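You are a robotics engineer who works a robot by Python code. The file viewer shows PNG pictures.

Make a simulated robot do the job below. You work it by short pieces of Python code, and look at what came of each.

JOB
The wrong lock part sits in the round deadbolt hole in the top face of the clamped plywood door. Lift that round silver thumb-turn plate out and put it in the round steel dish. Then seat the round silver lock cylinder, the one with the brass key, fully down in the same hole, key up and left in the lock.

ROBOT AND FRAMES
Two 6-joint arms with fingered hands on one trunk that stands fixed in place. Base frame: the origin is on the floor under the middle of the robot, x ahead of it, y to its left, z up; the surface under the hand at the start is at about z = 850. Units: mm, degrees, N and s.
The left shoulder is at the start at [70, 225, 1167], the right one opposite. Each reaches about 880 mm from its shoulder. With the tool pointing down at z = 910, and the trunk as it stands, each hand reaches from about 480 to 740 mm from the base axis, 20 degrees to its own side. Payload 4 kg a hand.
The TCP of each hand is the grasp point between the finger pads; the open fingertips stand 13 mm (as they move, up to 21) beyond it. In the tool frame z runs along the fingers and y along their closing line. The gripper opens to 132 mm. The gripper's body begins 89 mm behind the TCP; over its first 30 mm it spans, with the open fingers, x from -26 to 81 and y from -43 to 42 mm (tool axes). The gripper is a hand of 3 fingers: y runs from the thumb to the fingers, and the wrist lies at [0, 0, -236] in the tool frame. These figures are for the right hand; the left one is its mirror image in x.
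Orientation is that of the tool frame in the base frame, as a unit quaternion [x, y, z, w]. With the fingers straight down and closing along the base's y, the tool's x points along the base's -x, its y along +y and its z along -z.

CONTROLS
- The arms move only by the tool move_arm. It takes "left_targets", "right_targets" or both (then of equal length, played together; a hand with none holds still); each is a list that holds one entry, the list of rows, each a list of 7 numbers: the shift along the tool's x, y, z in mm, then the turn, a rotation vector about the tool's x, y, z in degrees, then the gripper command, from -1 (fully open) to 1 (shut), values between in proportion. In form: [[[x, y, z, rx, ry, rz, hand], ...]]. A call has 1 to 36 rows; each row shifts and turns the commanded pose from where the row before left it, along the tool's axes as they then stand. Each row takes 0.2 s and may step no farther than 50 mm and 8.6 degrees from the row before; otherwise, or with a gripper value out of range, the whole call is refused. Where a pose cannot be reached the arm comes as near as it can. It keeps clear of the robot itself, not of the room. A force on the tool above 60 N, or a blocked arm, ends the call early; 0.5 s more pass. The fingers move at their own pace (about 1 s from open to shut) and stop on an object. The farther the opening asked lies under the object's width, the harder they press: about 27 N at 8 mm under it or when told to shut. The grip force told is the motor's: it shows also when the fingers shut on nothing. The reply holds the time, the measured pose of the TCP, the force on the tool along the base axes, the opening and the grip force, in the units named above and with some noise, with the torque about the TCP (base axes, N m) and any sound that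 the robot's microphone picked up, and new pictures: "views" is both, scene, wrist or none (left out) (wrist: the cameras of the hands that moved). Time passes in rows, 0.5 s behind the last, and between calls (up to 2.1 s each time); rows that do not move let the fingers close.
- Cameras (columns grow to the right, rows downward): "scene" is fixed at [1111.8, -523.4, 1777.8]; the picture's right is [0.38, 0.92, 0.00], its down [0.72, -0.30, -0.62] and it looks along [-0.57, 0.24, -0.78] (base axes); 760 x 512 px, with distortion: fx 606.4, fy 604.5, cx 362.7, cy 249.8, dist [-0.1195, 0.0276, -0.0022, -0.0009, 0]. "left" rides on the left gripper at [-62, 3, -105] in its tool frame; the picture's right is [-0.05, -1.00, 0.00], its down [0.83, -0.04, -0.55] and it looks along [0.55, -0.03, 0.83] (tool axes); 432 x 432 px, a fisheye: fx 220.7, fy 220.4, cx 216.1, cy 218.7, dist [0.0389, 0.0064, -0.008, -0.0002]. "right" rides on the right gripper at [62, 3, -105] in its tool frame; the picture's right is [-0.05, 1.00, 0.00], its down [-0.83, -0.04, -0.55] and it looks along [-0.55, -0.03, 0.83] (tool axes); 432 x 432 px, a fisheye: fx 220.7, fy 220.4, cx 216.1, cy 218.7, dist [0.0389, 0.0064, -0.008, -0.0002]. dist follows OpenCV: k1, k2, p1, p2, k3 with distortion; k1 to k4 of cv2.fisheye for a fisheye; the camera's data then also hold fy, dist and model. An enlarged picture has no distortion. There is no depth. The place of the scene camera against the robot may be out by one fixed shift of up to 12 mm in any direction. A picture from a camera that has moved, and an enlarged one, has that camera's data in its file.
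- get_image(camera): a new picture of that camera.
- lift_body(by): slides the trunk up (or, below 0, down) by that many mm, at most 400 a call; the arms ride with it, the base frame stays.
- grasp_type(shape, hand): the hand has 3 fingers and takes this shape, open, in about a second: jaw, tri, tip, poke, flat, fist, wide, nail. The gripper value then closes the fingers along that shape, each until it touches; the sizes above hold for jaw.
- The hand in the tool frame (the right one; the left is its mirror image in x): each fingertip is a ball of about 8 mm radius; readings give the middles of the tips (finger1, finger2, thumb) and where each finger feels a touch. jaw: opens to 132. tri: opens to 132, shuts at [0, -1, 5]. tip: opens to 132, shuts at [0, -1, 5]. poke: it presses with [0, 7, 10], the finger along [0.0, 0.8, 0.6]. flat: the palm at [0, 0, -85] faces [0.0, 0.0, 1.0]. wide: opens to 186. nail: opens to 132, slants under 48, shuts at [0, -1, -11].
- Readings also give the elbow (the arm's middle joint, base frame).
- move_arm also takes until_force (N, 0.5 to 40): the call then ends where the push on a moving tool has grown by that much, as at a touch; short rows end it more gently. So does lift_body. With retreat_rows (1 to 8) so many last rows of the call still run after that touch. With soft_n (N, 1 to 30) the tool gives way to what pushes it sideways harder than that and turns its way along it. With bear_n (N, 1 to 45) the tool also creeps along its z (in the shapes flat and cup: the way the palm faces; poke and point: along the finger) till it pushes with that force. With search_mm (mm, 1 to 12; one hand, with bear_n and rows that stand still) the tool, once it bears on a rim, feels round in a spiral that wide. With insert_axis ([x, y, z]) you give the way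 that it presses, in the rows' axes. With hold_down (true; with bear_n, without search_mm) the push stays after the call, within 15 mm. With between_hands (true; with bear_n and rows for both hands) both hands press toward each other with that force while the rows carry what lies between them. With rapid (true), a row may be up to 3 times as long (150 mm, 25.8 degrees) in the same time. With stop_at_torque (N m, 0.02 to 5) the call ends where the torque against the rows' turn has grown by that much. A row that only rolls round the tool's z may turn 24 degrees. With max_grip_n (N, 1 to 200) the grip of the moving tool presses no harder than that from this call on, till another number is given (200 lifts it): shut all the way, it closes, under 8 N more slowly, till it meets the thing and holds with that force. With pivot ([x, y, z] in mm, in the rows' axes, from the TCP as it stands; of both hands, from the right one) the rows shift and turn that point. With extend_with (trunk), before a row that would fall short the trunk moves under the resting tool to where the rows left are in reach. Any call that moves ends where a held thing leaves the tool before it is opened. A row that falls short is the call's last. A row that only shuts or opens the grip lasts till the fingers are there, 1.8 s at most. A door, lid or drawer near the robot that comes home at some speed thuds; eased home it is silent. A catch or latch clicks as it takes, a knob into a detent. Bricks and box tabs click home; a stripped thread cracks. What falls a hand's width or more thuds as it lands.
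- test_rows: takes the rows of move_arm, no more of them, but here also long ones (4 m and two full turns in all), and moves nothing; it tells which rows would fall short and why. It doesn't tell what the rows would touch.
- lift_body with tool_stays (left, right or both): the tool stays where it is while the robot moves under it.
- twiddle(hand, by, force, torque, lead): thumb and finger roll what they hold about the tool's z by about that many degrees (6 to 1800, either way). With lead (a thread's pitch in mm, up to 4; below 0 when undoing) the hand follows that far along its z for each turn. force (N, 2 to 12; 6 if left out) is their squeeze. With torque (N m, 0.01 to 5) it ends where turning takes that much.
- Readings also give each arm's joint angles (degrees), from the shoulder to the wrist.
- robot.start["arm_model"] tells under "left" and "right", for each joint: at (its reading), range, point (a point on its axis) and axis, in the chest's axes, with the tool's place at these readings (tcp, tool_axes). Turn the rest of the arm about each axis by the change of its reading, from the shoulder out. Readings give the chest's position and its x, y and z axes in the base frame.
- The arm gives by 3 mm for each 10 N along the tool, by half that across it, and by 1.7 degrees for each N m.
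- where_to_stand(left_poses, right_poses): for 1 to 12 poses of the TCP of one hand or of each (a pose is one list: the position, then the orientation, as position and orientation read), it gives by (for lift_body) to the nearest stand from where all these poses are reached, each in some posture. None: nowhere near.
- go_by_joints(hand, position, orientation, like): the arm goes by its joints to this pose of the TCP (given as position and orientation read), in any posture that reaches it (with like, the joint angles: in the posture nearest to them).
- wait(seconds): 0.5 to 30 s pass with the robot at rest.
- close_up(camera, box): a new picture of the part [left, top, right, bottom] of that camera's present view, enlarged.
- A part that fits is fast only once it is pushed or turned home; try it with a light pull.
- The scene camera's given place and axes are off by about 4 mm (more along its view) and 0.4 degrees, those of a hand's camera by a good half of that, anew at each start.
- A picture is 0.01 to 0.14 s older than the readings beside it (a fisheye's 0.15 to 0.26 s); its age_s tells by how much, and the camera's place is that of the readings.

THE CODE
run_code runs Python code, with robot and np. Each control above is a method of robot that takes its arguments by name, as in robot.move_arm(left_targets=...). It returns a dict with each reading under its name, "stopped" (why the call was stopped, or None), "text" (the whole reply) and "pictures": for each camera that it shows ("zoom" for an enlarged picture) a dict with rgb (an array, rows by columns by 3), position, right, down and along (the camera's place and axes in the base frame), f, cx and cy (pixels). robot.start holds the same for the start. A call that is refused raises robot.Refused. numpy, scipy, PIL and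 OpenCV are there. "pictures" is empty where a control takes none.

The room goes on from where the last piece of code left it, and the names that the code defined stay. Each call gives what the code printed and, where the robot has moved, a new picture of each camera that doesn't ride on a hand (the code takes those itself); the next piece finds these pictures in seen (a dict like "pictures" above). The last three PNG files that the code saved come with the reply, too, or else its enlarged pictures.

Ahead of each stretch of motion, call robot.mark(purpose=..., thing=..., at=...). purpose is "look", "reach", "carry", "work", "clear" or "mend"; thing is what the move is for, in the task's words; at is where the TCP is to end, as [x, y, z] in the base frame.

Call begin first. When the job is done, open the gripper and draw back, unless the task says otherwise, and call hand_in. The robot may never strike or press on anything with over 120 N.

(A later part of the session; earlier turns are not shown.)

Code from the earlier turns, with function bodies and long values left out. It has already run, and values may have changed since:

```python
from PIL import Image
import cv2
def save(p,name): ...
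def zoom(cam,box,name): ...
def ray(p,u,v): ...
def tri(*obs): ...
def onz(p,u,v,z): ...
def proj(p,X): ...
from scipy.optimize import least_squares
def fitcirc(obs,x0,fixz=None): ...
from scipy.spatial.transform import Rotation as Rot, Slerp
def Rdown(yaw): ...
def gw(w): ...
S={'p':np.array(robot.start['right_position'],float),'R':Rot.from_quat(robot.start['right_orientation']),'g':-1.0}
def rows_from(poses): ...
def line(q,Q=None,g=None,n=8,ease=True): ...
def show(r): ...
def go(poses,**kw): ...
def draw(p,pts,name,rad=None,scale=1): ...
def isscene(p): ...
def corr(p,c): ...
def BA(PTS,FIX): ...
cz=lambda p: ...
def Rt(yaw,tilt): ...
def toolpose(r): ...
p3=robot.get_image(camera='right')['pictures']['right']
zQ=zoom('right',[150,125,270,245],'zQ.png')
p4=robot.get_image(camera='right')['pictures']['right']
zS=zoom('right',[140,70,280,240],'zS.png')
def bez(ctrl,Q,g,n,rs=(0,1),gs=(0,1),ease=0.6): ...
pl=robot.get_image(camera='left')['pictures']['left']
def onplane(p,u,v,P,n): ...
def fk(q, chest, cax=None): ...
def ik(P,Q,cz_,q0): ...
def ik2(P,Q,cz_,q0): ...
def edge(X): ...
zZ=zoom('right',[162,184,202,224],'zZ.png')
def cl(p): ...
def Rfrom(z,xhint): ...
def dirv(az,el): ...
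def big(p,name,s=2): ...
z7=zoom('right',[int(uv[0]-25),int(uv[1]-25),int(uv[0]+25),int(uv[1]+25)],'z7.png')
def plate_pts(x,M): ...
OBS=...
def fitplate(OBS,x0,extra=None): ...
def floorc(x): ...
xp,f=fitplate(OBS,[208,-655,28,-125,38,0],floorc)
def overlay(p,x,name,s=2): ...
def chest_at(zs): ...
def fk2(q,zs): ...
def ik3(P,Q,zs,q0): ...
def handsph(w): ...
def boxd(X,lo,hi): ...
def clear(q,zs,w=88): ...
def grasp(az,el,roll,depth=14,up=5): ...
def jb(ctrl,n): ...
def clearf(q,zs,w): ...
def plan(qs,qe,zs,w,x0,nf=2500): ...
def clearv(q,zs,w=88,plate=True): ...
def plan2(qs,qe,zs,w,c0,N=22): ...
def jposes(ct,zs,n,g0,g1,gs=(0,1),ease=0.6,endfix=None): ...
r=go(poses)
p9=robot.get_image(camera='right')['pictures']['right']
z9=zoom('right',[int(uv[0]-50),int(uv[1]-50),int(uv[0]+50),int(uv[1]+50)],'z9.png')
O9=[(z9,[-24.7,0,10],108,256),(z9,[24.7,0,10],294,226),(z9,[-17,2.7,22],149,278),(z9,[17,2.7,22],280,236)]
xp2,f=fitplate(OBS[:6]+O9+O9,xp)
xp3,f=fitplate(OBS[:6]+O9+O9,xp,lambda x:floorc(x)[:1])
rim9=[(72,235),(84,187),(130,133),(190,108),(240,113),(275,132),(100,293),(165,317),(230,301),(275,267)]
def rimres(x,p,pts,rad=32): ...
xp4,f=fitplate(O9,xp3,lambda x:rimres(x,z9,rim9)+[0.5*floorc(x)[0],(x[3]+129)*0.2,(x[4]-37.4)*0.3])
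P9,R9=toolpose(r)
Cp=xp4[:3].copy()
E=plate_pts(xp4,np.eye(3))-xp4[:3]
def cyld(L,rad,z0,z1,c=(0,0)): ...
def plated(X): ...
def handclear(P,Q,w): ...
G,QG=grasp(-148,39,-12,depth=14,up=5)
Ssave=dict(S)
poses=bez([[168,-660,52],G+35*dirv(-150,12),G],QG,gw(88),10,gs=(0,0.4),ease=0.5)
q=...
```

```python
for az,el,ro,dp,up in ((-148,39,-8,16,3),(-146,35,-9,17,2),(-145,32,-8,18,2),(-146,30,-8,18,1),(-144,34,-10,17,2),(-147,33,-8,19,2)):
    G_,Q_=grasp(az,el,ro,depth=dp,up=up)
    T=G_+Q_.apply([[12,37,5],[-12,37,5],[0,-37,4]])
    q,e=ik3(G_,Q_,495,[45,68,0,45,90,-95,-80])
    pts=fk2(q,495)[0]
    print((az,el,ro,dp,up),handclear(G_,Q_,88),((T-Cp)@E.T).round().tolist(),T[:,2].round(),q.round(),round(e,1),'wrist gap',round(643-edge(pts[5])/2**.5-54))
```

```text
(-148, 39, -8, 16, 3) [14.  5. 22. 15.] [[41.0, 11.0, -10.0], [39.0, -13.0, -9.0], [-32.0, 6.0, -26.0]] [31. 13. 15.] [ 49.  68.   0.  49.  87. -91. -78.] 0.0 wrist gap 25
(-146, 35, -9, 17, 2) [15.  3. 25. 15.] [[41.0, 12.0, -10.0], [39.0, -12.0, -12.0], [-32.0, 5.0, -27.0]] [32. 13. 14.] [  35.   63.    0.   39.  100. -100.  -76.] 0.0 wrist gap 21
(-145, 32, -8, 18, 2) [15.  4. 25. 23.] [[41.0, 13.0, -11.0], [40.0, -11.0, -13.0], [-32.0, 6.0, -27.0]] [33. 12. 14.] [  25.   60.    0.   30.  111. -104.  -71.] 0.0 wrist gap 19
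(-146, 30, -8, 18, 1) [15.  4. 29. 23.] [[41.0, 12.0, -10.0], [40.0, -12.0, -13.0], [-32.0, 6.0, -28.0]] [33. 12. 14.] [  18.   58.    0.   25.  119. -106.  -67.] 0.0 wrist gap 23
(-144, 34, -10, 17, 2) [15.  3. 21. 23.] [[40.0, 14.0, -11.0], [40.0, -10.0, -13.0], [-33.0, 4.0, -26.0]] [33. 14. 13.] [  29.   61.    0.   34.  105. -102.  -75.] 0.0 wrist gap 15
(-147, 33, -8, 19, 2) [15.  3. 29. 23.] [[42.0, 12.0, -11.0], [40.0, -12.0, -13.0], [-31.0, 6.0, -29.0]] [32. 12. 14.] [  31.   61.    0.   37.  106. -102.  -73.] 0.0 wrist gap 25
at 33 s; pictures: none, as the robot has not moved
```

```python
G,QG=grasp(-146,36,-9,depth=16.5,up=2.7); print(G,handclear(G,QG,86))
Pn=np.array([152.5,-643.8,132.6])
for dz in (50,70,80,88,95): print(dz,handclear(Pn-[0,0,dz],R9,50))
DZ=88
S['p']=Pn-[0,0,DZ]; S['R']=R9
poses=bez([[163,-662,45],G+35*dirv(-148,12),G],QG,gw(86),10,gs=(0,0.4),ease=0.5)
q=r['right_joint angles']
for P,Q,g in poses:
    q,e=ik3(P,Q,590-DZ,q); print(P.round(),round(66*(1-g)),handclear(P,Q,66*(1-g)),q.round(),round(e,1),round(643-edge(fk2(q,590-DZ)[0][5])/2**.5-54))
S.update(Ssave)
```

```text
[ 215.35 -639.09   21.4 ] [14.  4. 24. 15.]
50 [32. 66. 28.  2.]
70 [19. 46. 34.  3.]
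80 [13. 36. 39.  3.]
88 [ 7. 28. 43.  4.]
95 [ 2. 21. 46.  4.]
[ 155. -648.   44.] 56 [ 8. 28. 38.  4.] [ 38.  69.   0.  48.  93. -99. -85.] 0.0 61
[ 160. -652.   43.] 63 [ 8. 26. 32.  4.] [  35.   68.    0.   45.   96. -100.  -83.] 0.0 54
[ 167. -655.   41.] 73 [ 6. 23. 28.  4.] [  33.   67.    0.   42.   98. -101.  -81.] 0.0 47
[ 175. -655.   37.] 84 [ 9. 18. 25.  4.] [  31.   65.    0.   40.  101. -101.  -79.] 0.0 40
[ 183. -654.   33.] 86 [ 9. 15. 24. 15.] [  31.   64.    0.   38.  102. -101.  -77.] 0.0 35
[ 192. -651.   29.] 86 [ 8. 11. 23. 15.] [  31.   64.    0.   38.  102. -100.  -76.] 0.0 30
[ 199. -648.   26.] 86 [ 9.  8. 23. 15.] [  32.   63.    0.   38.  102. -100.  -76.] 0.0 27
[ 206. -645.   24.] 86 [10.  6. 23. 15.] [ 33.  63.   0.  38. 102. -99. -76.] 0.0 24
[ 211. -641.   22.] 86 [12.  5. 23. 15.] [ 34.  63.   0.  39. 101. -99. -76.] 0.0 22
[ 215. -639.   21.] 86 [14.  4. 24. 15.] [ 35.  63.   0.  39. 100. -99. -76.] 0.0 21
at 33 s; pictures: none, as the robot has not moved
```

```python
r=robot.lift_body(by=-80); show(r)
S['p']=0.5*(Pn-[0,0,80])+0.5*np.array(r['right_position']); S['R']=R9; print(S['p'])
poses=bez([[163,-662,50],G+35*dirv(-148,14),G],QG,gw(86),10,gs=(0,0.4),ease=0.5)
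for P,Q,g in poses: print(P.round(),handclear(P,Q,66*(1-g)))
t=robot.test_rows(right_targets=[rows_from(poses)])['text']; print(t)
if t.startswith('every'):
    r=go(poses[:6]); print(S['p'])
    p10=robot.get_image(camera='right')['pictures']['right']; big(p10,'r10.png')
    uv=proj(cz(p10),Cp)[0]; print(uv)
    z10=zoom('right',[int(uv[0]-75),int(uv[1]-75),int(uv[0]+75),int(uv[1]+75)],'z10.png'); overlay(z10,xp4,'z10.png')
```

```text
stopped None | t 34.5
  right_position [151.2, -643.3, 53.1]
  right_orientation [0.838, 0.341, 0.419, -0.074]
  right_contact_force [-0.9, -0.1, 0.0]
  right_wrist_torque [-0.07, 0.02, -0.01]
  right_width 50.2
  right_finger_force 0.0
  right_fingertips [[12.4, 32.8, 5.7], [-12.3, 33.1, 5.1], [0.1, -33.8, 3.8]]
  right_joint angles [39.7, 70.1, 0.0, 50.2, 90.7, -97.8, -86.7]
[ 151.85 -643.55   52.85]
[ 155. -647.   52.] [14. 35. 34.  3.]
[ 159. -652.   50.] [13. 32. 29.  3.]
[ 166. -654.   46.] [10. 28. 25.  4.]
[ 174. -655.   41.] [10. 23. 22.  4.]
[ 183. -654.   36.] [11. 18. 23. 15.]
[ 191. -651.   31.] [ 8. 13. 22. 15.]
[ 199. -648.   28.] [10. 10. 22. 15.]
[ 206. -645.   25.] [10.  7. 22. 15.]
[ 211. -642.   23.] [12.  5. 23. 15.]
[ 215. -639.   21.] [14.  4. 24. 15.]
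every row is in reach
right fingertips at the last pose, as now bent (base frame): [[244.0, -657.0, 33.0], [235.0, -668.0, 14.0], [197.0, -611.0, 15.0]]
stopped None | t 36.7
  right_position [190.3, -653.2, 32.3]
  right_orientation [0.832, 0.335, 0.433, -0.087]
  right_contact_force [-1.0, 0.1, 0.0]
  right_wrist_torque [0.01, -0.02, 0.01]
  right_width 83.6
  right_finger_force 0.0
  right_fingertips [[11.4, 51.4, 5.0], [-12.2, 51.0, 4.4], [-0.2, -52.4, 3.9]]
  right_joint angles [27.9, 62.5, 0.0, 35.8, 105.3, -100.5, -76.1]
  * right joints allow a turn about the tool's z of [240.0, -90.0]
[ 191.01 -651.49   31.4 ]
[211.43 189.72]
z10.png {'position': array([ 148.6, -670.6,  145.7]), 'right': array([ 0.61, -0.79,  0.11]), 'down': array([-0.73, -0.61, -0.32]), 'along': array([ 0.31,  0.11, -0.94]), 'f': 570.8, 'cx': 231.6, 'cy': 305.6, 'age_s': 0.178} (432, 432, 3)
at 37 s; pictures: scene, r10.png, z10.png
```

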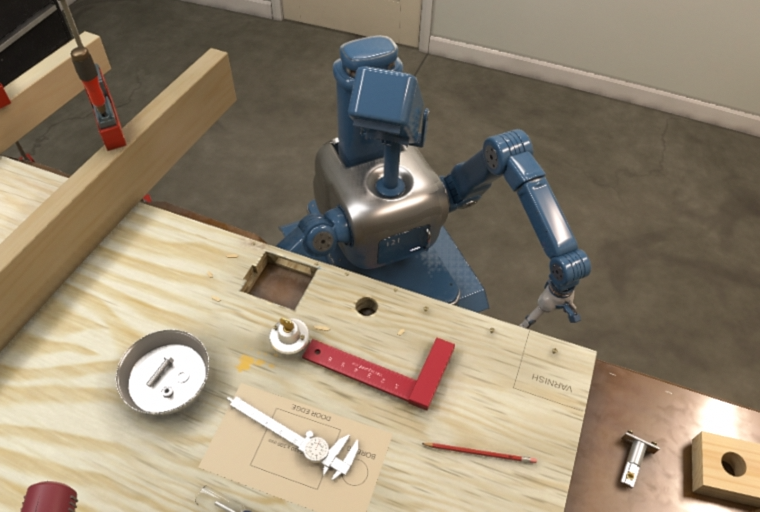

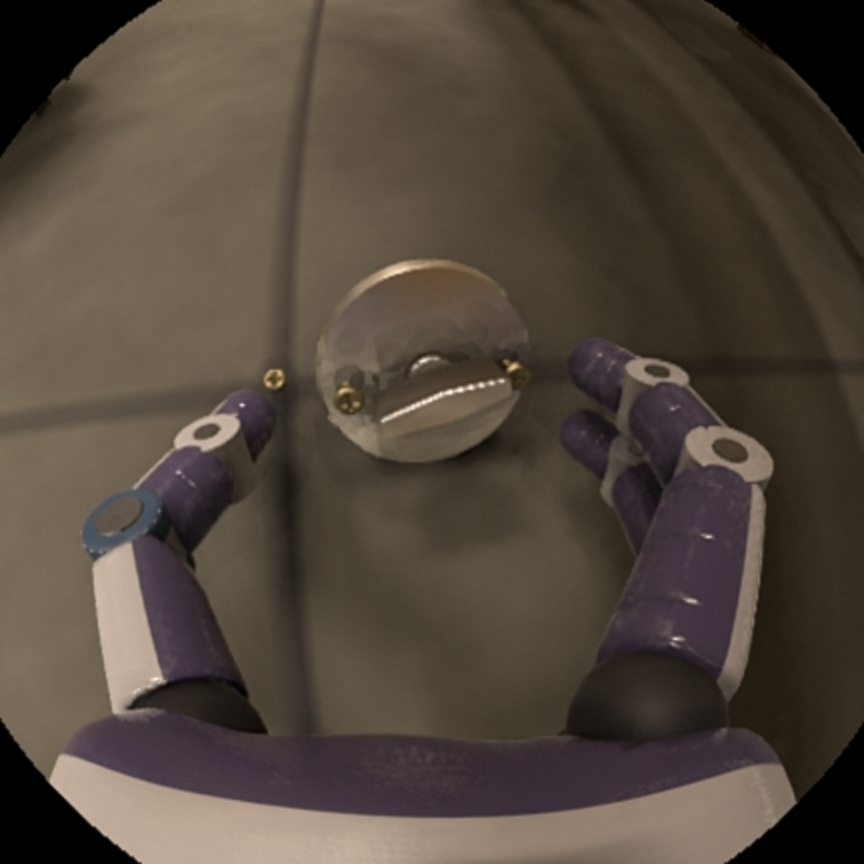

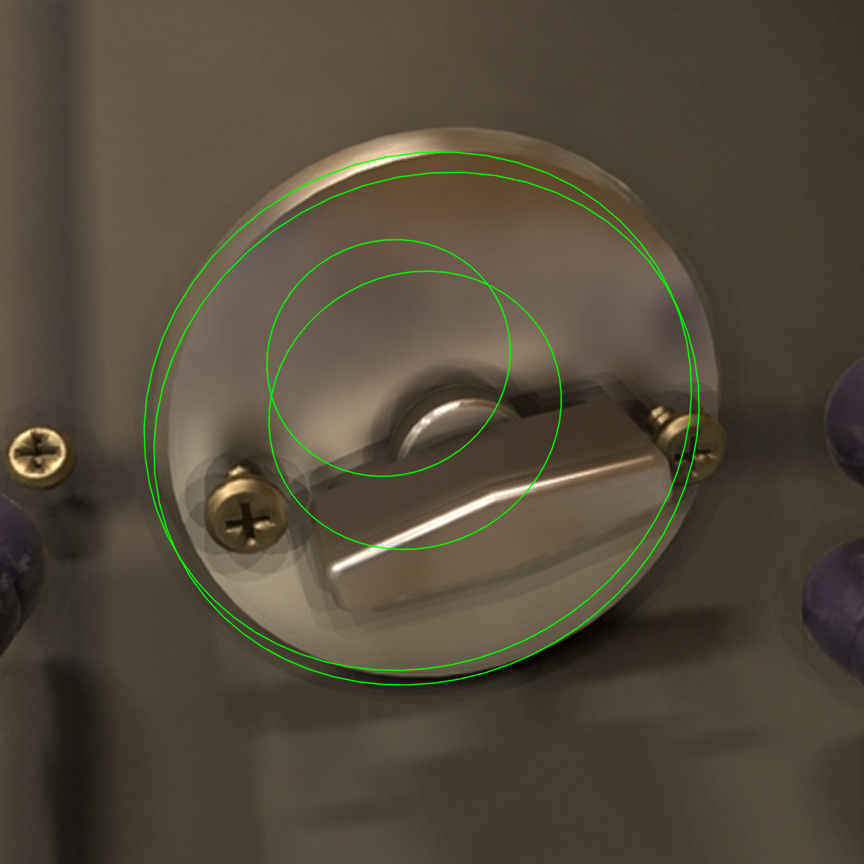

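```python
rim10=[(84,220),(95,165),(130,115),(175,87),(225,77),(275,85),(320,113),(350,160),(358,200),(110,295),(150,327),(200,338),(255,325),(310,290)]
O10=[(z10,[-24.7,0,10.5],124,262),(z10,[24.7,0,10.5],350,230)]
xp5,f=fitplate(O10,xp4,lambda x:rimres(x,z10,rim10)+[0.3*floorc(x)[0],(x[3]+130)*0.2,(x[4]-38)*0.3]); print(xp5,f)
P10,R10=toolpose(r); print('TCP by camera',p10['position']-R10.apply([62,2.5,-105.2]),P10,S['p'])
Cp=0.75*xp5[:3]+0.25*xp4[:3]; Ap=dirv(xp5[3],xp5[4]); E=plate_pts(xp5,np.eye(3))-xp5[:3]
G,QG=grasp(-146,36,-9,depth=16.5,up=2.7); print(G,handclear(G,QG,86))
```

```text
[ 206.57 -647.8    29.6  -127.92   37.26   -2.86] [-0.11 -0.02 -1.14 -0.16 -0.3   0.14  0.56  0.47  0.08 -0.34 -0.59 -0.26
  0.74 -0.16  0.45  0.59 -0.58 -0.61  0.55  0.42 -0.22]
TCP by camera [ 191.9  -652.83   32.89] [ 190.3 -653.2   32.3] [ 191.01 -651.49   31.4 ]
[ 216.47 -639.48   22.8 ] [13.  5. 22. 15.]
at 37 s; pictures: none, as the robot has not moved
```

```python
Gc=np.array([215.7,-638.6,21.6])
poses=line(Gc,QG,n=6,ease=False)
r=go(poses,until_force=6); print(S['p'])
p11=robot.get_image(camera='right')['pictures']['right']; big(p11,'r11.png')
```

```text
stopped stopped in row 6 (right hand): the force on the tool changed by as much as was asked; the commanded pose now lies on the row's line, as far along as the tool got | t 38.5
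  right_position [210.2, -641.2, 26.2]
  right_orientation [0.83, 0.329, 0.439, -0.098]
  right_contact_force [0.8, -0.1, 2.7]
  right_wrist_torque [0.1, 0.08, 0.02]
  right_width 83.7
  right_finger_force 0.2
  right_fingertips [[11.4, 51.4, 5.0], [-12.2, 51.0, 4.4], [-0.2, -51.0, 4.8]]
  right_joint angles [31.3, 61.7, 0.0, 36.7, 103.2, -99.3, -75.0]
  * right_touch [None, None, [-6.5, -53.4, 7.5]]
  * right joints allow a turn about the tool's z of [240.0, -90.0]
  * stopped in row 6 (right hand) the force on the tool changed by as much as was asked; the commanded pose now lies on the row's line, as far along as the tool got
[ 215.7 -638.6   21.6]
at 39 s; pictures: scene, r11.png
```

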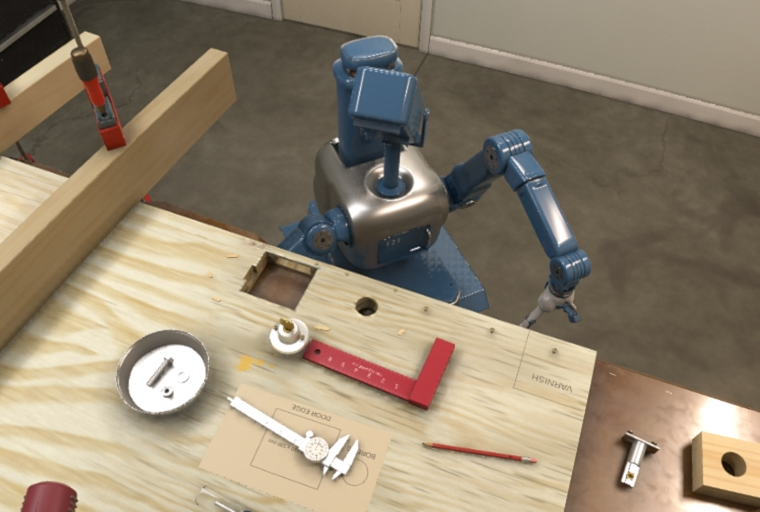

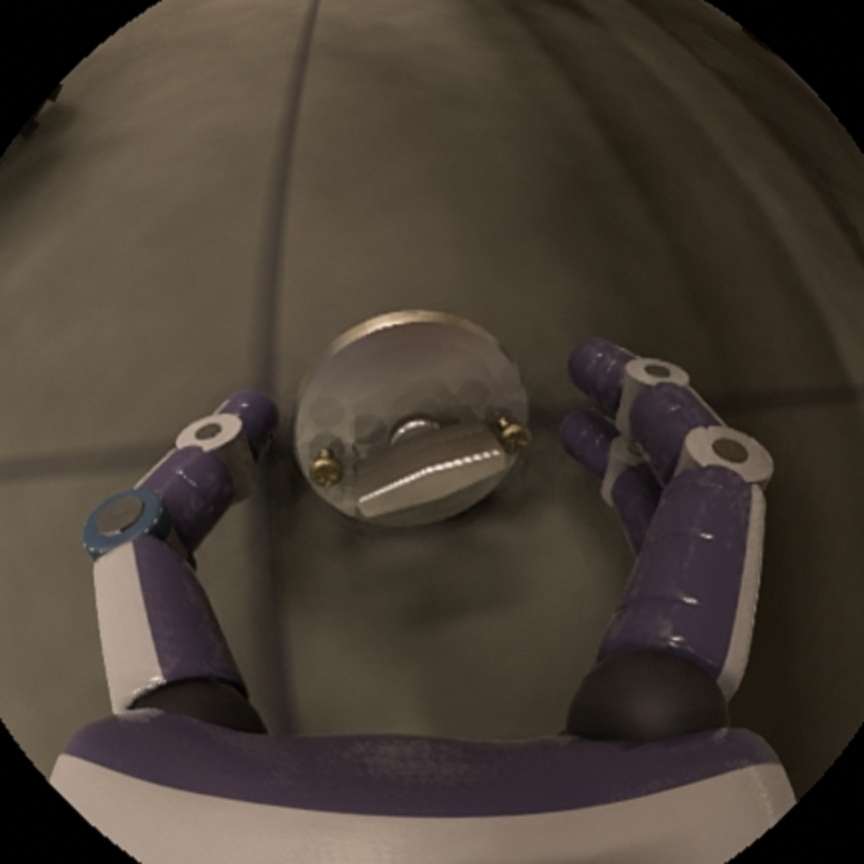

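```python
P11,R11=toolpose(r); Pc11=p11['position']-R11.apply([62,2.5,-105.2]); print(P11,Pc11,(R11*QG.inv()).as_rotvec(degrees=True))
print('touch',P11+R11.apply(r['right_touch'][2]),'tips',P11+R11.apply(r['right_fingertips']))
print('screw',tri((cz(z10),20,228),(cz(p9),183.7,204.3)),[onz(cz(z10),20,228,z) for z in (0,5,10)])
print('crossing',onz(cz(p10),141,194,0),onz(cz(p9),185,206,0))
z11=zoom('right',[70,140,270,300],'z11.png')
z11b=zoom('right',[135,140,285,290],'z11b.png'); overlay(z11b,xp5,'a.png')
print(((P11+R11.apply(r['right_fingertips'])-Cp)@E.T))
```

```text
[ 210.2 -641.2   26.2] [ 211.07 -642.9    26.47] [-0.32  0.41  0.23]
touch [ 178.82 -600.      9.84] tips [[ 250.57 -672.97   38.76]
 [ 240.53 -683.8    20.34]
 [ 181.05 -600.15   16.75]]
screw (array([ 180.35, -600.72,    3.61]), [0.76, 0.76]) [array([ 181.81, -598.58,    0.  ]), array([ 180.83, -601.16,    5.  ]), array([ 179.85, -603.74,   10.  ])]
crossing [ 181.07 -602.85    0.  ] [ 179.89 -602.63    0.  ]
z11.png {'position': array([ 167.4, -663.8,  138.6]), 'right': array([ 0.61, -0.79,  0.09]), 'down': array([-0.73, -0.6 , -0.34]), 'along': array([ 0.32,  0.14, -0.94]), 'f': 407.9, 'cx': 326.2, 'cy': 212.5, 'age_s': 0.175} (432, 432, 3)
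z11b.png {'position': array([ 167.4, -663.8,  138.6]), 'right': array([ 0.61, -0.79,  0.09]), 'down': array([-0.73, -0.6 , -0.34]), 'along': array([ 0.32,  0.14, -0.94]), 'f': 587.6, 'cx': 234.7, 'cy': 227.3, 'age_s': 0.175} (432, 432, 3)
[[ 49.91  14.57   0.01]
 [ 49.82  -9.03   0.57]
 [-49.13   1.01 -25.03]]
at 39 s; pictures: z11.png, z11b.png, a.png
```

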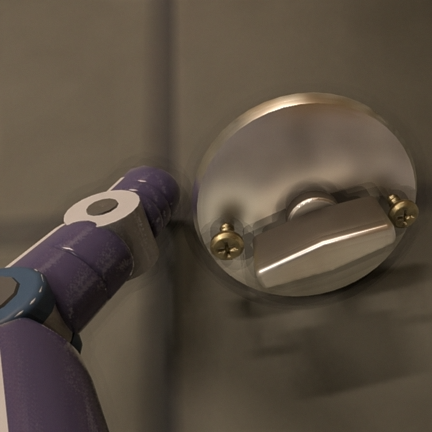

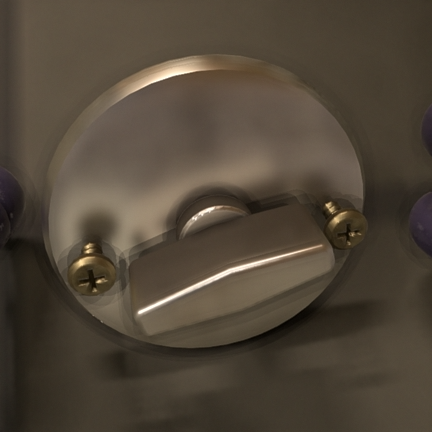

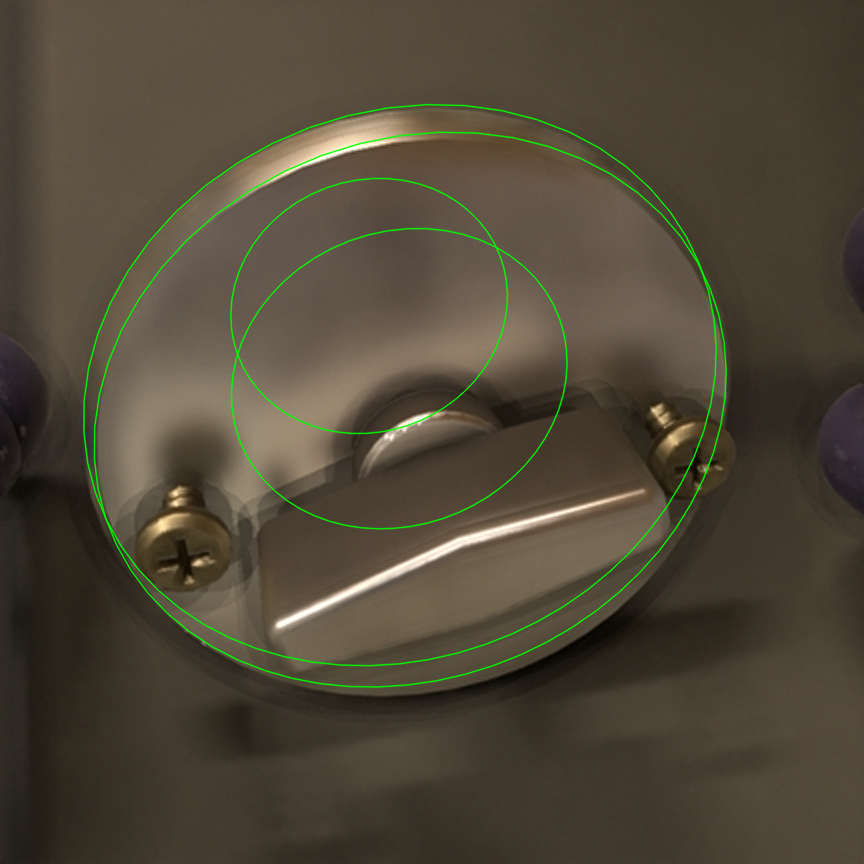

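```python
S['p']=np.array([210,-641.6,23.9]); S['R']=QG
QG2=QG*Rot.from_euler('z',3,degrees=True)
G2=Gc+QG.apply([0,5,1.5])
print(G2,handclear(G2+[0.8,-1.2,1.2],QG2,72),G2+QG2.apply([[12,44,5],[-12,44,5],[0,-44,4]]))
p0_=S['p'].copy(); yv=QG.apply([0,1,0])
poses=[(p0_+2.5*yv+[0,0,0.8],QG2,gw(78)),(p0_+5*yv+[1,1,0.5],QG2,gw(72)),(0.5*(p0_+5*yv+G2)+[0.5,0.5,0.3],QG2,gw(72)),(G2,QG2,gw(72))]
r=go(poses,until_force=6)
p12=robot.get_image(camera='right')['pictures']['right']; big(p12,'r12.png')
P12,R12=toolpose(r); Pc12=p12['position']-R12.apply([62,2.5,-105.2]); print(Pc12,(Pc12+R12.apply(r['right_fingertips'])-Cp)@E.T)
```

```text
[ 219.85 -641.76   21.35] [ 6.  6. 19. 23.] [[ 255.03 -669.3    31.79]
 [ 244.8  -679.23   12.48]
 [ 195.82 -605.18   15.28]]
stopped None | t 39.8
  right_position [219.6, -642.6, 21.6]
  right_orientation [0.838, 0.308, 0.438, -0.106]
  right_contact_force [-0.1, -0.5, 0.3]
  right_wrist_torque [0.0, 0.02, 0.0]
  right_width 73.3
  right_finger_force 0.1
  right_fingertips [[12.7, 43.6, 4.8], [-12.4, 43.8, 5.3], [0.5, -45.9, 3.8]]
  right_joint angles [30.5, 60.8, 0.0, 34.9, 104.6, -98.5, -71.0]
  * right joints allow a turn about the tool's z of [240.0, -100.0]
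[ 219.97 -644.91   21.14] [[ 52.89  11.99  -6.82]
 [ 52.55 -13.1   -7.49]
 [-34.25   2.31 -28.57]]
at 40 s; pictures: scene, r12.png
```

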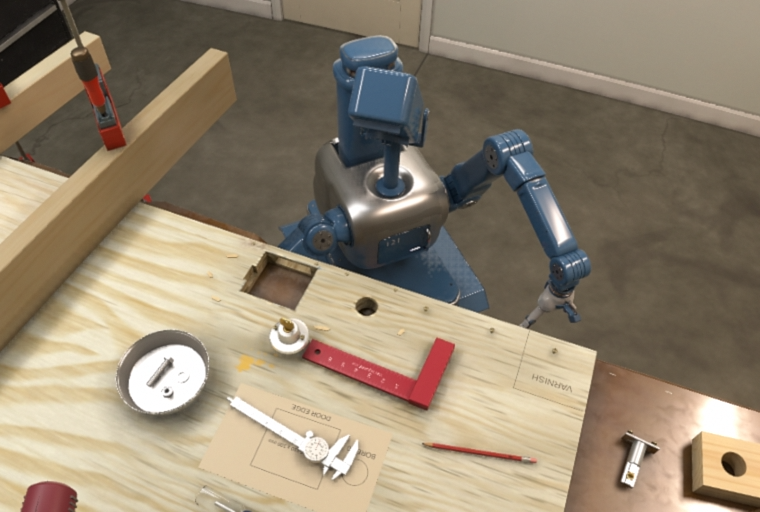

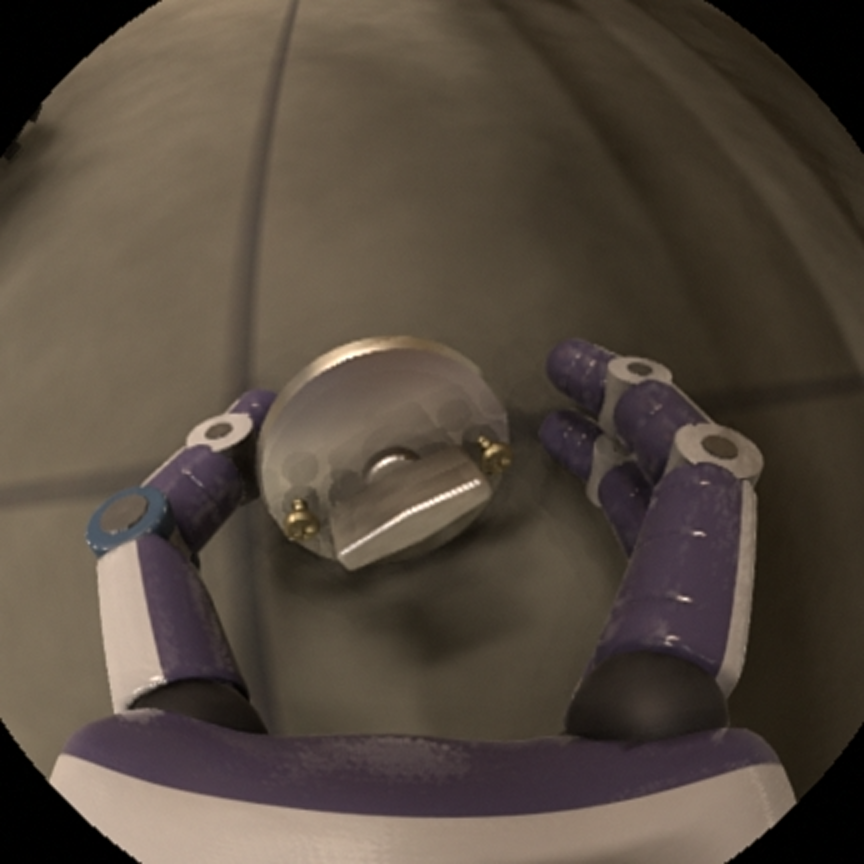

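```python
yv=QG2.apply([0,1,0]); fw=dirv(45,0)
poses=[(G2-2.5*yv+1.0*fw+[0,0,0.5],QG2,gw(68)),(G2-5*yv+2*fw+[0,0,1.0],QG2,gw(63)),(G2-7*yv+2.5*fw+[0,0,1.3],QG2,gw(58))]
poses+=[(poses[-1][0],QG2,gw(50)),(poses[-1][0],QG2,1.0)]
r=go(poses,max_grip_n=12)
p13=robot.get_image(camera='right')['pictures']['right']; big(p13,'r13.png')
```

```text
stopped None | t 42.0
  right_position [217.7, -635.1, 23.7]
  right_orientation [0.838, 0.308, 0.438, -0.106]
  right_contact_force [0.5, 0.3, 0.5]
  right_wrist_torque [-0.04, -0.02, -0.02]
  right_width 42.0
  right_finger_force 0.1
  right_fingertips [[11.9, 23.4, 4.8], [-12.2, 31.8, 5.5], [-0.3, -31.2, 3.8]]
  right_joint angles [35.5, 62.1, 0.0, 40.2, 100.0, -97.5, -74.3]
  * left_mean force [-0.26, -0.12, -0.06]
  * right_mean force [0.28, 0.23, 0.01]
  * right_touch [[7.9, 26.6, -7.4], None, None]
  * right joints allow a turn about the tool's z of [240.0, -100.0]
at 42 s; pictures: scene, r13.png
```

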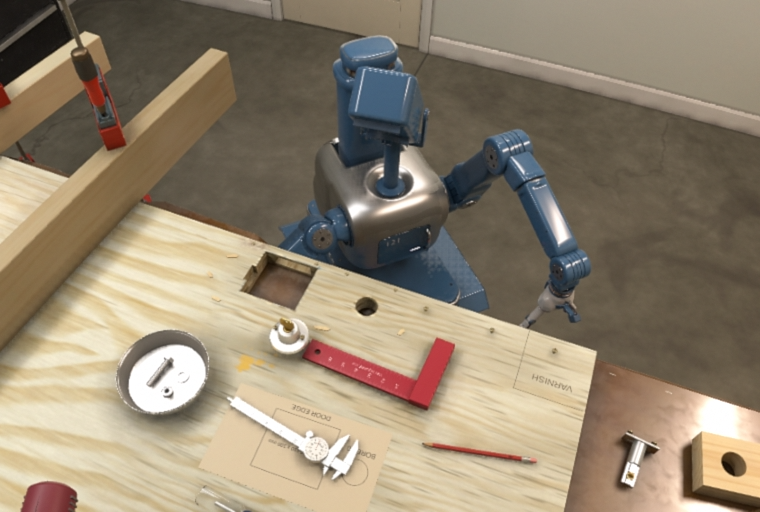

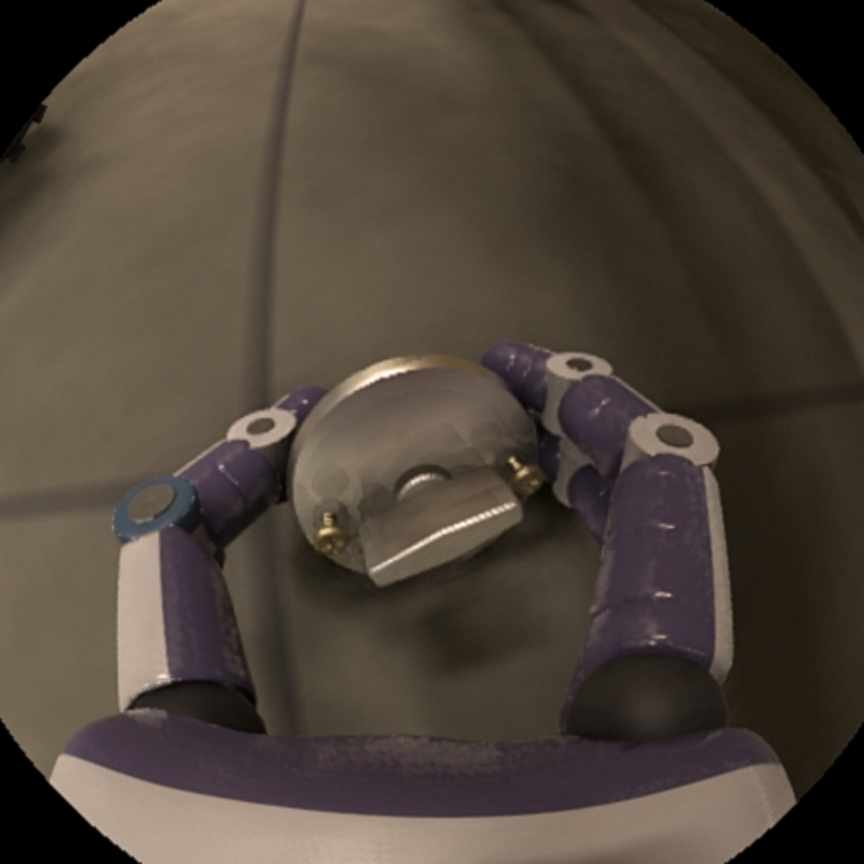

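```python
r=go([(S['p'],S['R'],1.0)]*4)
p14=robot.get_image(camera='right')['pictures']['right']; big(p14,'r14.png')
```

```text
stopped None | t 43.3
  right_position [217.7, -635.1, 23.9]
  right_orientation [0.838, 0.308, 0.438, -0.106]
  right_contact_force [0.7, 0.0, 0.4]
  right_wrist_torque [-0.02, 0.05, 0.02]
  right_width 29.4
  right_finger_force 9.6
  right_fingertips [[12.7, 14.3, 3.9], [-12.0, 25.2, 4.2], [0.4, -23.4, 2.9]]
  right_joint angles [35.5, 62.1, 0.0, 40.3, 99.9, -97.5, -74.3]
  * left_mean force [0.1, 0.0, 0.08]
  * right_mean force [0.16, -0.03, 0.26]
  * right_touch [[9.0, 28.1, -16.8], [-11.1, 35.0, -16.3], [-2.7, -15.2, 3.8]]
  * right joints allow a turn about the tool's z of [240.0, -100.0]
at 43 s; pictures: scene, r14.png
```

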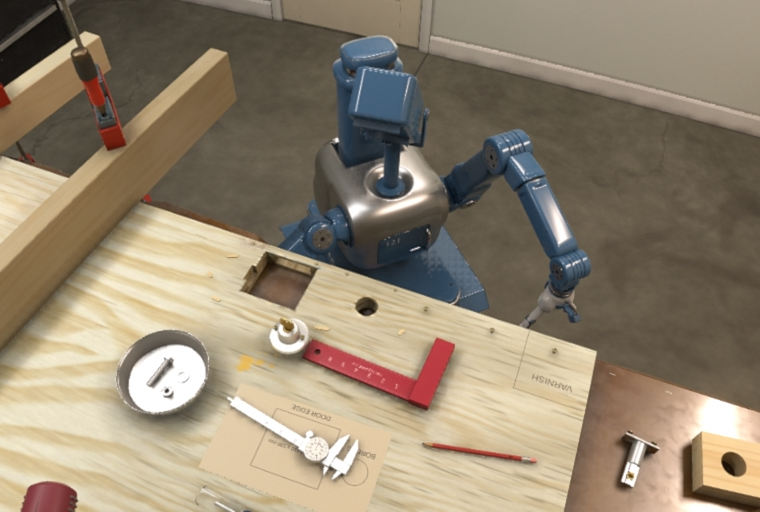

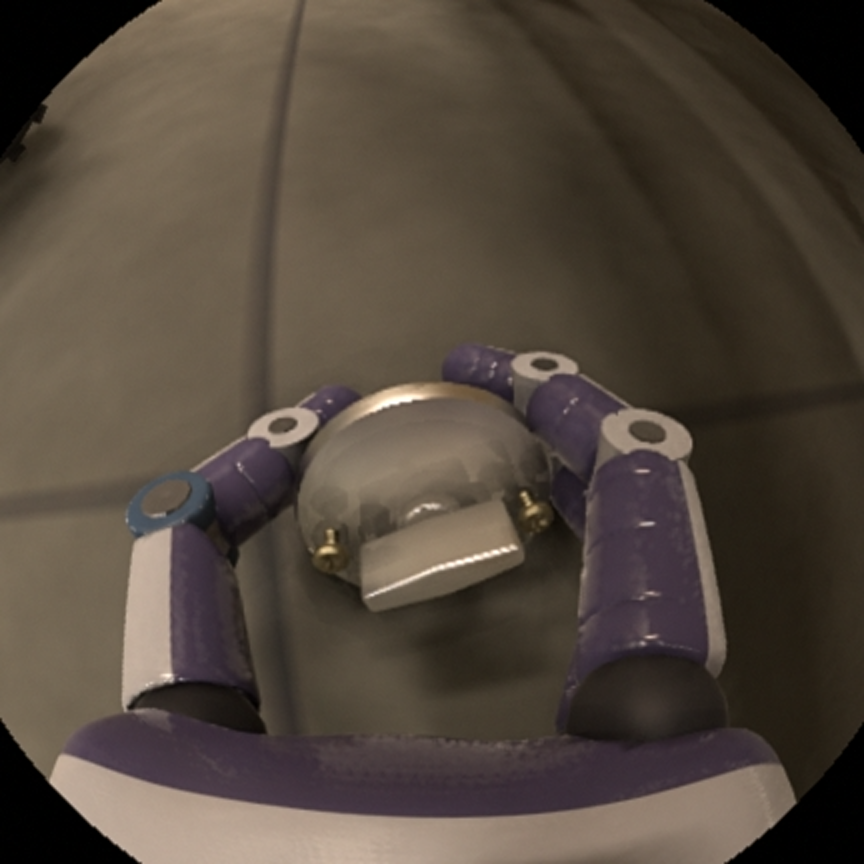

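```python
z14=zoom('right',[135,175,290,330],'z14.png'); big(z14,'z14.png')
```

```text
z14.png {'position': array([ 176.3, -660.1,  135.3]), 'right': array([ 0.59, -0.81,  0.05]), 'down': array([-0.75, -0.57, -0.34]), 'along': array([ 0.3 ,  0.16, -0.94]), 'f': 545.7, 'cx': 226.7, 'cy': 116.8, 'age_s': 0.181} (432, 432, 3)
at 43 s; pictures: z14.png
```

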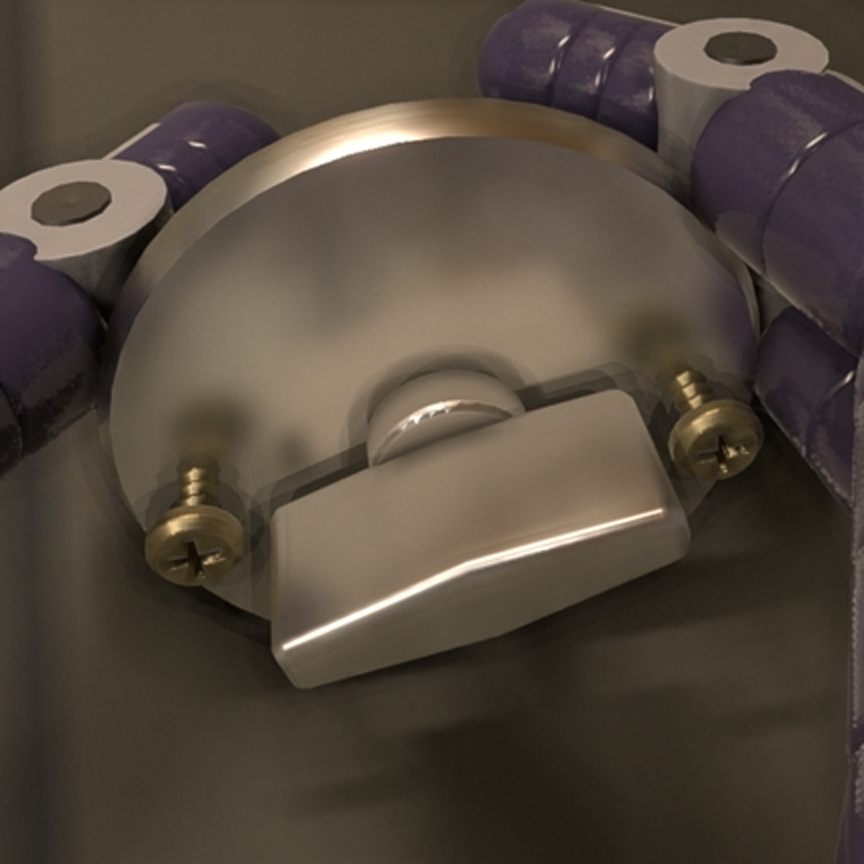

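```python
MOUNT=np.array([62,2.5,-105.2])
def intool(p,R):
    # the picture's camera expressed in the tool frame (orientation from the reading, place from the mount)
    q=dict(p); q['position']=MOUNT.copy()
    for k in ('right','down','along'): q[k]=R.inv().apply(p[k])
    return cz(q)
def fit_tool(p,R,pts,rim,x0):
    q=intool(p,R)
    def res(x):
        Q=Rot.from_rotvec(x[3:],degrees=True); out=[]
        for M,u,v in pts:
            X=x[:3]+Q.apply(M); d=np.dot(X-q['position'],q['along']); out+=list((proj(q,X)[0]-[u,v])*d/p['f'])
        a=Q.apply([0,0,1])
        for u,v,rad,h in rim: out.append(np.linalg.norm(onplane(q,u,v,x[:3]+h*a,a)-x[:3]-h*a)-rad)
        return out
    s=least_squares(res,x0); Q=Rot.from_rotvec(s.x[3:],degrees=True); return s.x,Q.apply([0,0,1]),s.fun
P14,R14=toolpose(r)
x0=np.r_[-10,0,-19,Rfrom([0,0,-1],[0,1,0]).as_rotvec(degrees=True)]
rim14=[(u/2,v/2,32,0) for u,v in ((110,420),(135,315),(220,220),(340,160),(460,138),(580,150),(680,205),(740,290),(140,520),(240,605))]
xt,at,f=fit_tool(z14,R14,[([-24.7,0,10.8],98,279),([24.7,0,10.8],361,226),([-17,2.5,22],143,324),([17,2.5,22],330,256)],rim14,x0); print(xt,at,f)
print('world',P14+R14.apply(xt[:3]),R14.apply(at),'tips',P14+R14.apply(r['right_fingertips']))
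```

```text
[-13.56   3.56 -25.14 139.   122.71  11.58] [ 0.03  0.16 -0.99] [ 0.09  0.87 -0.31 -1.32 -0.94 -1.36  1.35  1.51  0.01  0.2   0.04 -0.19
 -0.07  0.3   0.2   0.17  0.02  0.05]
world [ 197.27 -654.89   28.32] [-0.55 -0.55  0.62] tips [[ 234.43 -639.25   33.05]
 [ 230.73 -658.15   14.14]
 [ 205.56 -615.2    20.34]]
at 43 s; pictures: none, as the robot has not moved
```

```python
S['p']=0.5*(P14+S['p'])
QB=Rfrom(-dirv(-150,24),[0,0,1])*Rot.from_euler('z',-12,degrees=True)
def lowest(P,Q,xt):
    Qp=Q*Rot.from_rotvec(xt[3:],degrees=True); th=np.linspace(0,2*np.pi,90)
    pts=np.vstack([np.c_[rr*np.cos(th),rr*np.sin(th),zz+0*th] for rr,zz in ((32,0),(33,-4.7),(16,-31))])
    return (P+Q.apply(xt[:3])+Qp.apply(pts))[:,2].min()
print('now lowest',lowest(P14,R14,xt))
PB=np.array([240,-550,30.])-QB.apply(xt[:3]); PB[2]+=6-lowest(PB,QB,xt); print(PB,lowest(PB,QB,xt))
poses=bez([S['p']+[-6,8,32],[235,-590,62],PB+[0,0,14],PB],QB,1.0,10,rs=(0.15,0.9))
q=r['right_joint angles']
for P,Q,g in poses:
    q,e=ik3(P,Q,510,q); print(P.round(),round(lowest(P,Q,xt)),handclear(P,Q,32)[1:],q.round(),round(e,1),clearv(q,510,32)[0].round())
print(robot.test_rows(right_targets=[rows_from(poses)])['text'])
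PB2=PB.copy(); PB2[2]=19.5
print(handclear(PB2,QB,60),handclear(PB2,QB,30),ik3(PB2,QB,510,q))
```

```text
now lowest -3.4940155008486506
[ 261.15 -530.51   38.74] 5.9999999999999964
[ 217. -632.   30.] 2 [11. 21. 15.] [ 39.  64.   0.  43.  97. -97. -75.] 0.0 [ 11.  26. 270. 208. 351. 178. 515.]
[ 217. -626.   39.] 11 [20. 19. 15.] [ 46.  67.   0.  49.  89. -95. -78.] 0.0 [ 20.  24. 256. 194. 351. 181. 513.]
[ 221. -616.   47.] 19 [28. 22. 15.] [ 53.  69.   0.  54.  84. -93. -81.] 0.0 [ 28.  27. 244. 182. 351. 182. 513.]
[ 228. -602.   52.] 24 [34. 26.  4.] [ 58.  71.   0.  59.  81. -91. -84.] 0.0 [ 34.  32. 234. 172. 351. 182. 514.]
[ 235. -586.   54.] 25 [36. 32.  4.] [ 62.  72.   0.  63.  79. -90. -88.] 0.0 [ 36.  37. 229. 167. 351. 182. 514.]
[ 243. -570.   54.] 24 [37. 39.  4.] [ 63.  72.   0.  66.  80. -90. -91.] 0.0 [ 37.  44. 228. 167. 351. 182. 500.]
[ 250. -556.   52.] 21 [35. 47.  4.] [ 62.  70.   0.  69.  83. -92. -94.] 0.0 [ 35.  52. 231. 171. 351. 182. 486.]
[ 255. -543.   49.] 16 [32. 54.  4.] [ 61.  68.   0.  70.  86. -94. -96.] 0.0 [ 32.  59. 236. 177. 351. 182. 474.]
[ 259. -534.   44.] 12 [28. 60.  4.] [ 60.  66.   0.  71.  88. -94. -98.] 0.0 [ 28.  65. 239. 182. 351. 182. 465.]
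[ 261. -531.   39.] 6 [23. 64.  4.] [ 59.  65.   0.  70.  89. -95. -98.] 0.0 [ 23.  69. 244. 188. 351. 182. 462.]
every row is in reach
right fingertips at the last pose, as now bent (base frame): [[275.0, -536.0, 50.0], [275.0, -554.0, 30.0], [250.0, -511.0, 32.0]]
[ 3.  2. 72.  3.] [ 3.  3. 76.  4.] (array([ 51.56,  59.33,   0.  ,  65.48,  97.23, -98.71, -96.12]), np.float64(3.090863977695139e-12))
at 43 s; pictures: scene
```

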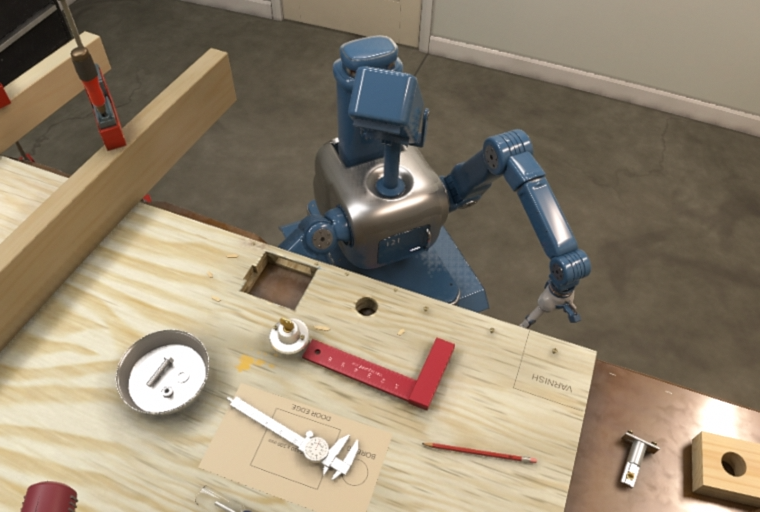

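```python
r=go(poses)
p15=robot.get_image(camera='right')['pictures']['right']; big(p15,'r15.png')
z15=zoom('right',[135,175,290,330],'z15.png'); big(z15,'z15.png')
```

```text
stopped stopped in row 3 (right hand): the held thing left the tool; the commanded pose is now the measured one | t 44.4
  right_position [216.6, -630.0, 34.8]
  right_orientation [0.838, 0.307, 0.438, -0.104]
  right_contact_force [0.2, -0.2, -0.5]
  right_wrist_torque [0.02, 0.02, 0.01]
  right_width 13.1
  right_finger_force 11.4
  right_fingertips [[11.7, 2.4, 2.3], [-12.1, 12.3, 3.7], [-0.7, -7.8, -0.4]]
  right_joint angles [43.2, 65.4, 0.0, 46.8, 92.4, -95.4, -77.6]
  * right_touch [None, [-15.7, 29.1, -24.3], [-5.5, -23.7, -31.0]]
  * right joints allow a turn about the tool's z of [250.0, -90.0]
  * stopped in row 3 (right hand) the held thing left the tool; the commanded pose is now the measured one
z15.png {'position': array([ 175.3, -654.8,  147. ]), 'right': array([ 0.58, -0.81,  0.05]), 'down': array([-0.75, -0.57, -0.34]), 'along': array([ 0.3 ,  0.16, -0.94]), 'f': 545.7, 'cx': 226.7, 'cy': 116.8, 'age_s': 0.161} (432, 432, 3)
at 44 s; pictures: scene, r15.png, z15.png
```

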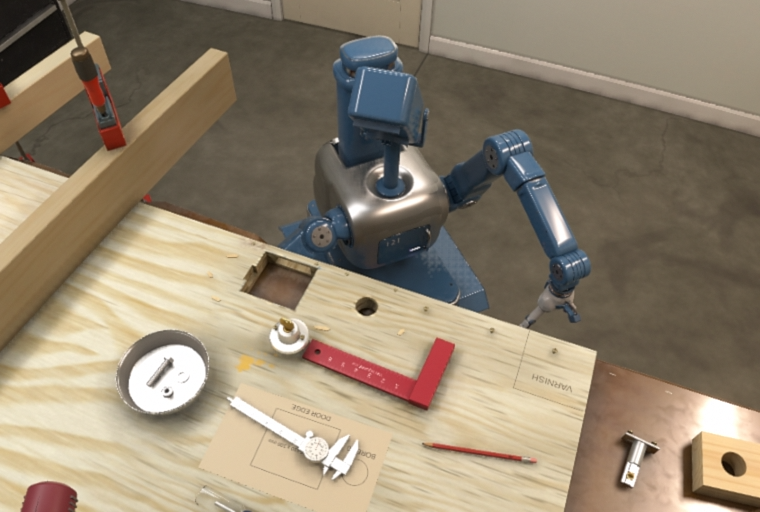

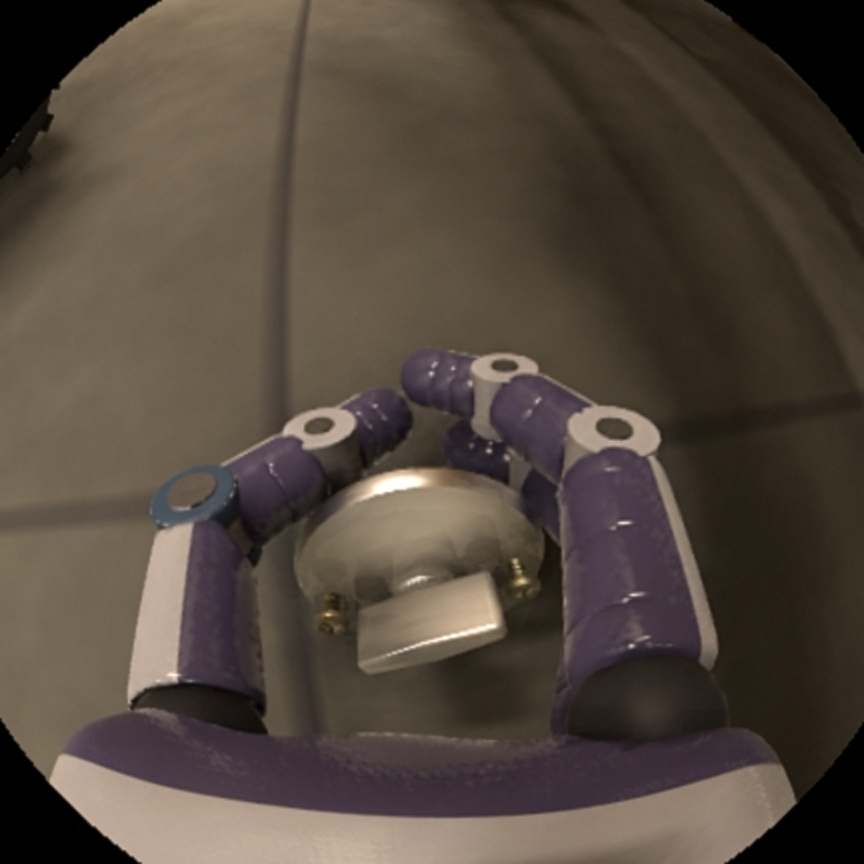

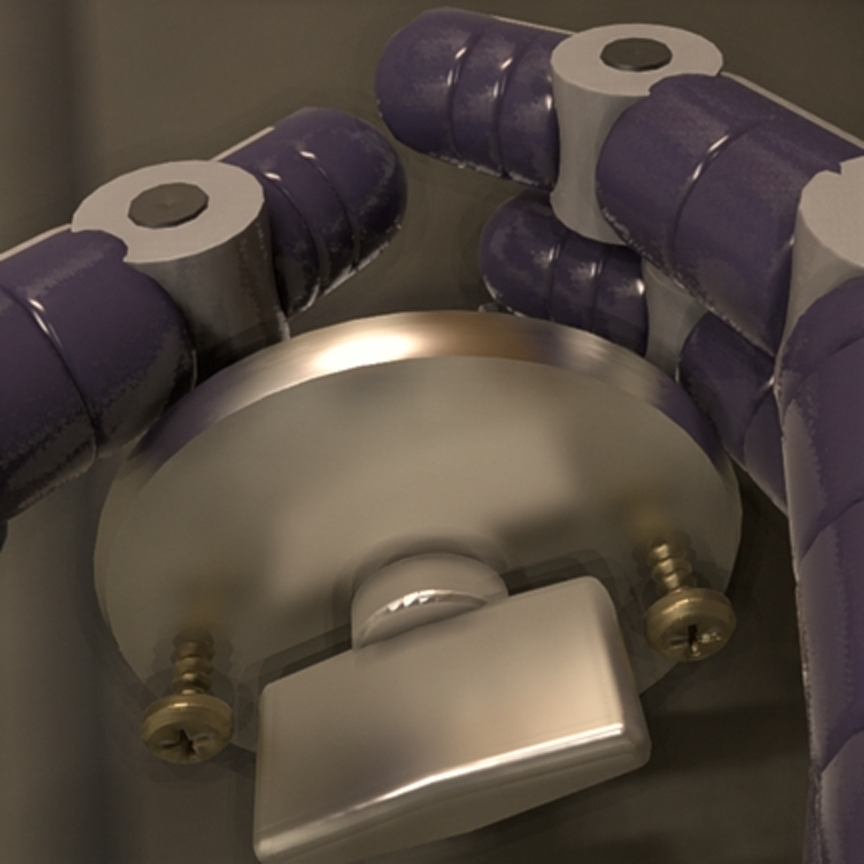

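```python
P15,R15=toolpose(r); S['p'],S['R']=P15.copy(),R15; S['g']=1.0
rim15=[(u/2,v/2,32,0) for u,v in ((104,590),(135,485),(220,410),(330,368),(450,356),(570,372),(670,420),(730,490),(125,675))]
xt2,at2,f=fit_tool(z15,R15,[([-24.7,0,10.8],93,371),([24.7,0,10.8],347,320),([-17,2.5,22],131,421),([17,2.5,22],310,364)],rim15,xt); print(xt2,at2,f)
print('world',P15+R15.apply(xt2[:3]),R15.apply(at2),'tips',P15+R15.apply(r['right_fingertips']))
a=cv2.resize(p3['rgb'][130:250,150:270],None,fx=6,fy=6,interpolation=cv2.INTER_CUBIC); b=cv2.resize(p4['rgb'][130:250,150:270],None,fx=6,fy=6,interpolation=cv2.INTER_CUBIC)
Image.fromarray(np.hstack([a,b])).save('a.png')
for nm,p_ in (('zQ',zQ),('zS',zS)): pass
print('screw in camera, zQ/zS',[(200-zQ['cx'])/zQ['f'],(152-zQ['cy'])/zQ['f']],[(207-zS['cx'])/zS['f'],(261-zS['cy'])/zS['f']])
l0=np.array(Image.open('l0.png')); Image.fromarray(np.hstack([cv2.resize(x[155:190,325:360],None,fx=14,fy=14,interpolation=cv2.INTER_CUBIC) for x in (l0,pl['rgb'])])).save('b.png')
```

```text
[-30.18   1.12 -33.14 141.29 117.49   7.18] [ 0.02  0.1  -0.99] [-0.09  0.76 -0.37 -1.11 -1.27 -0.54  1.27  1.32 -0.1   0.4   0.39 -0.
 -0.43 -0.32  0.06  0.78  0.72]
world [ 182.16 -658.38   30.5 ] [-0.6  -0.51  0.61] tips [[ 224.6  -625.92   43.  ]
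 [ 221.37 -643.2    24.1 ]
 [ 211.3  -624.31   33.74]]
screw in camera, zQ/zS [-0.052868238179588516, -0.25630194849434534] [-0.05424878152150878, -0.26149607967789784]
at 44 s; pictures: a.png, b.png
```

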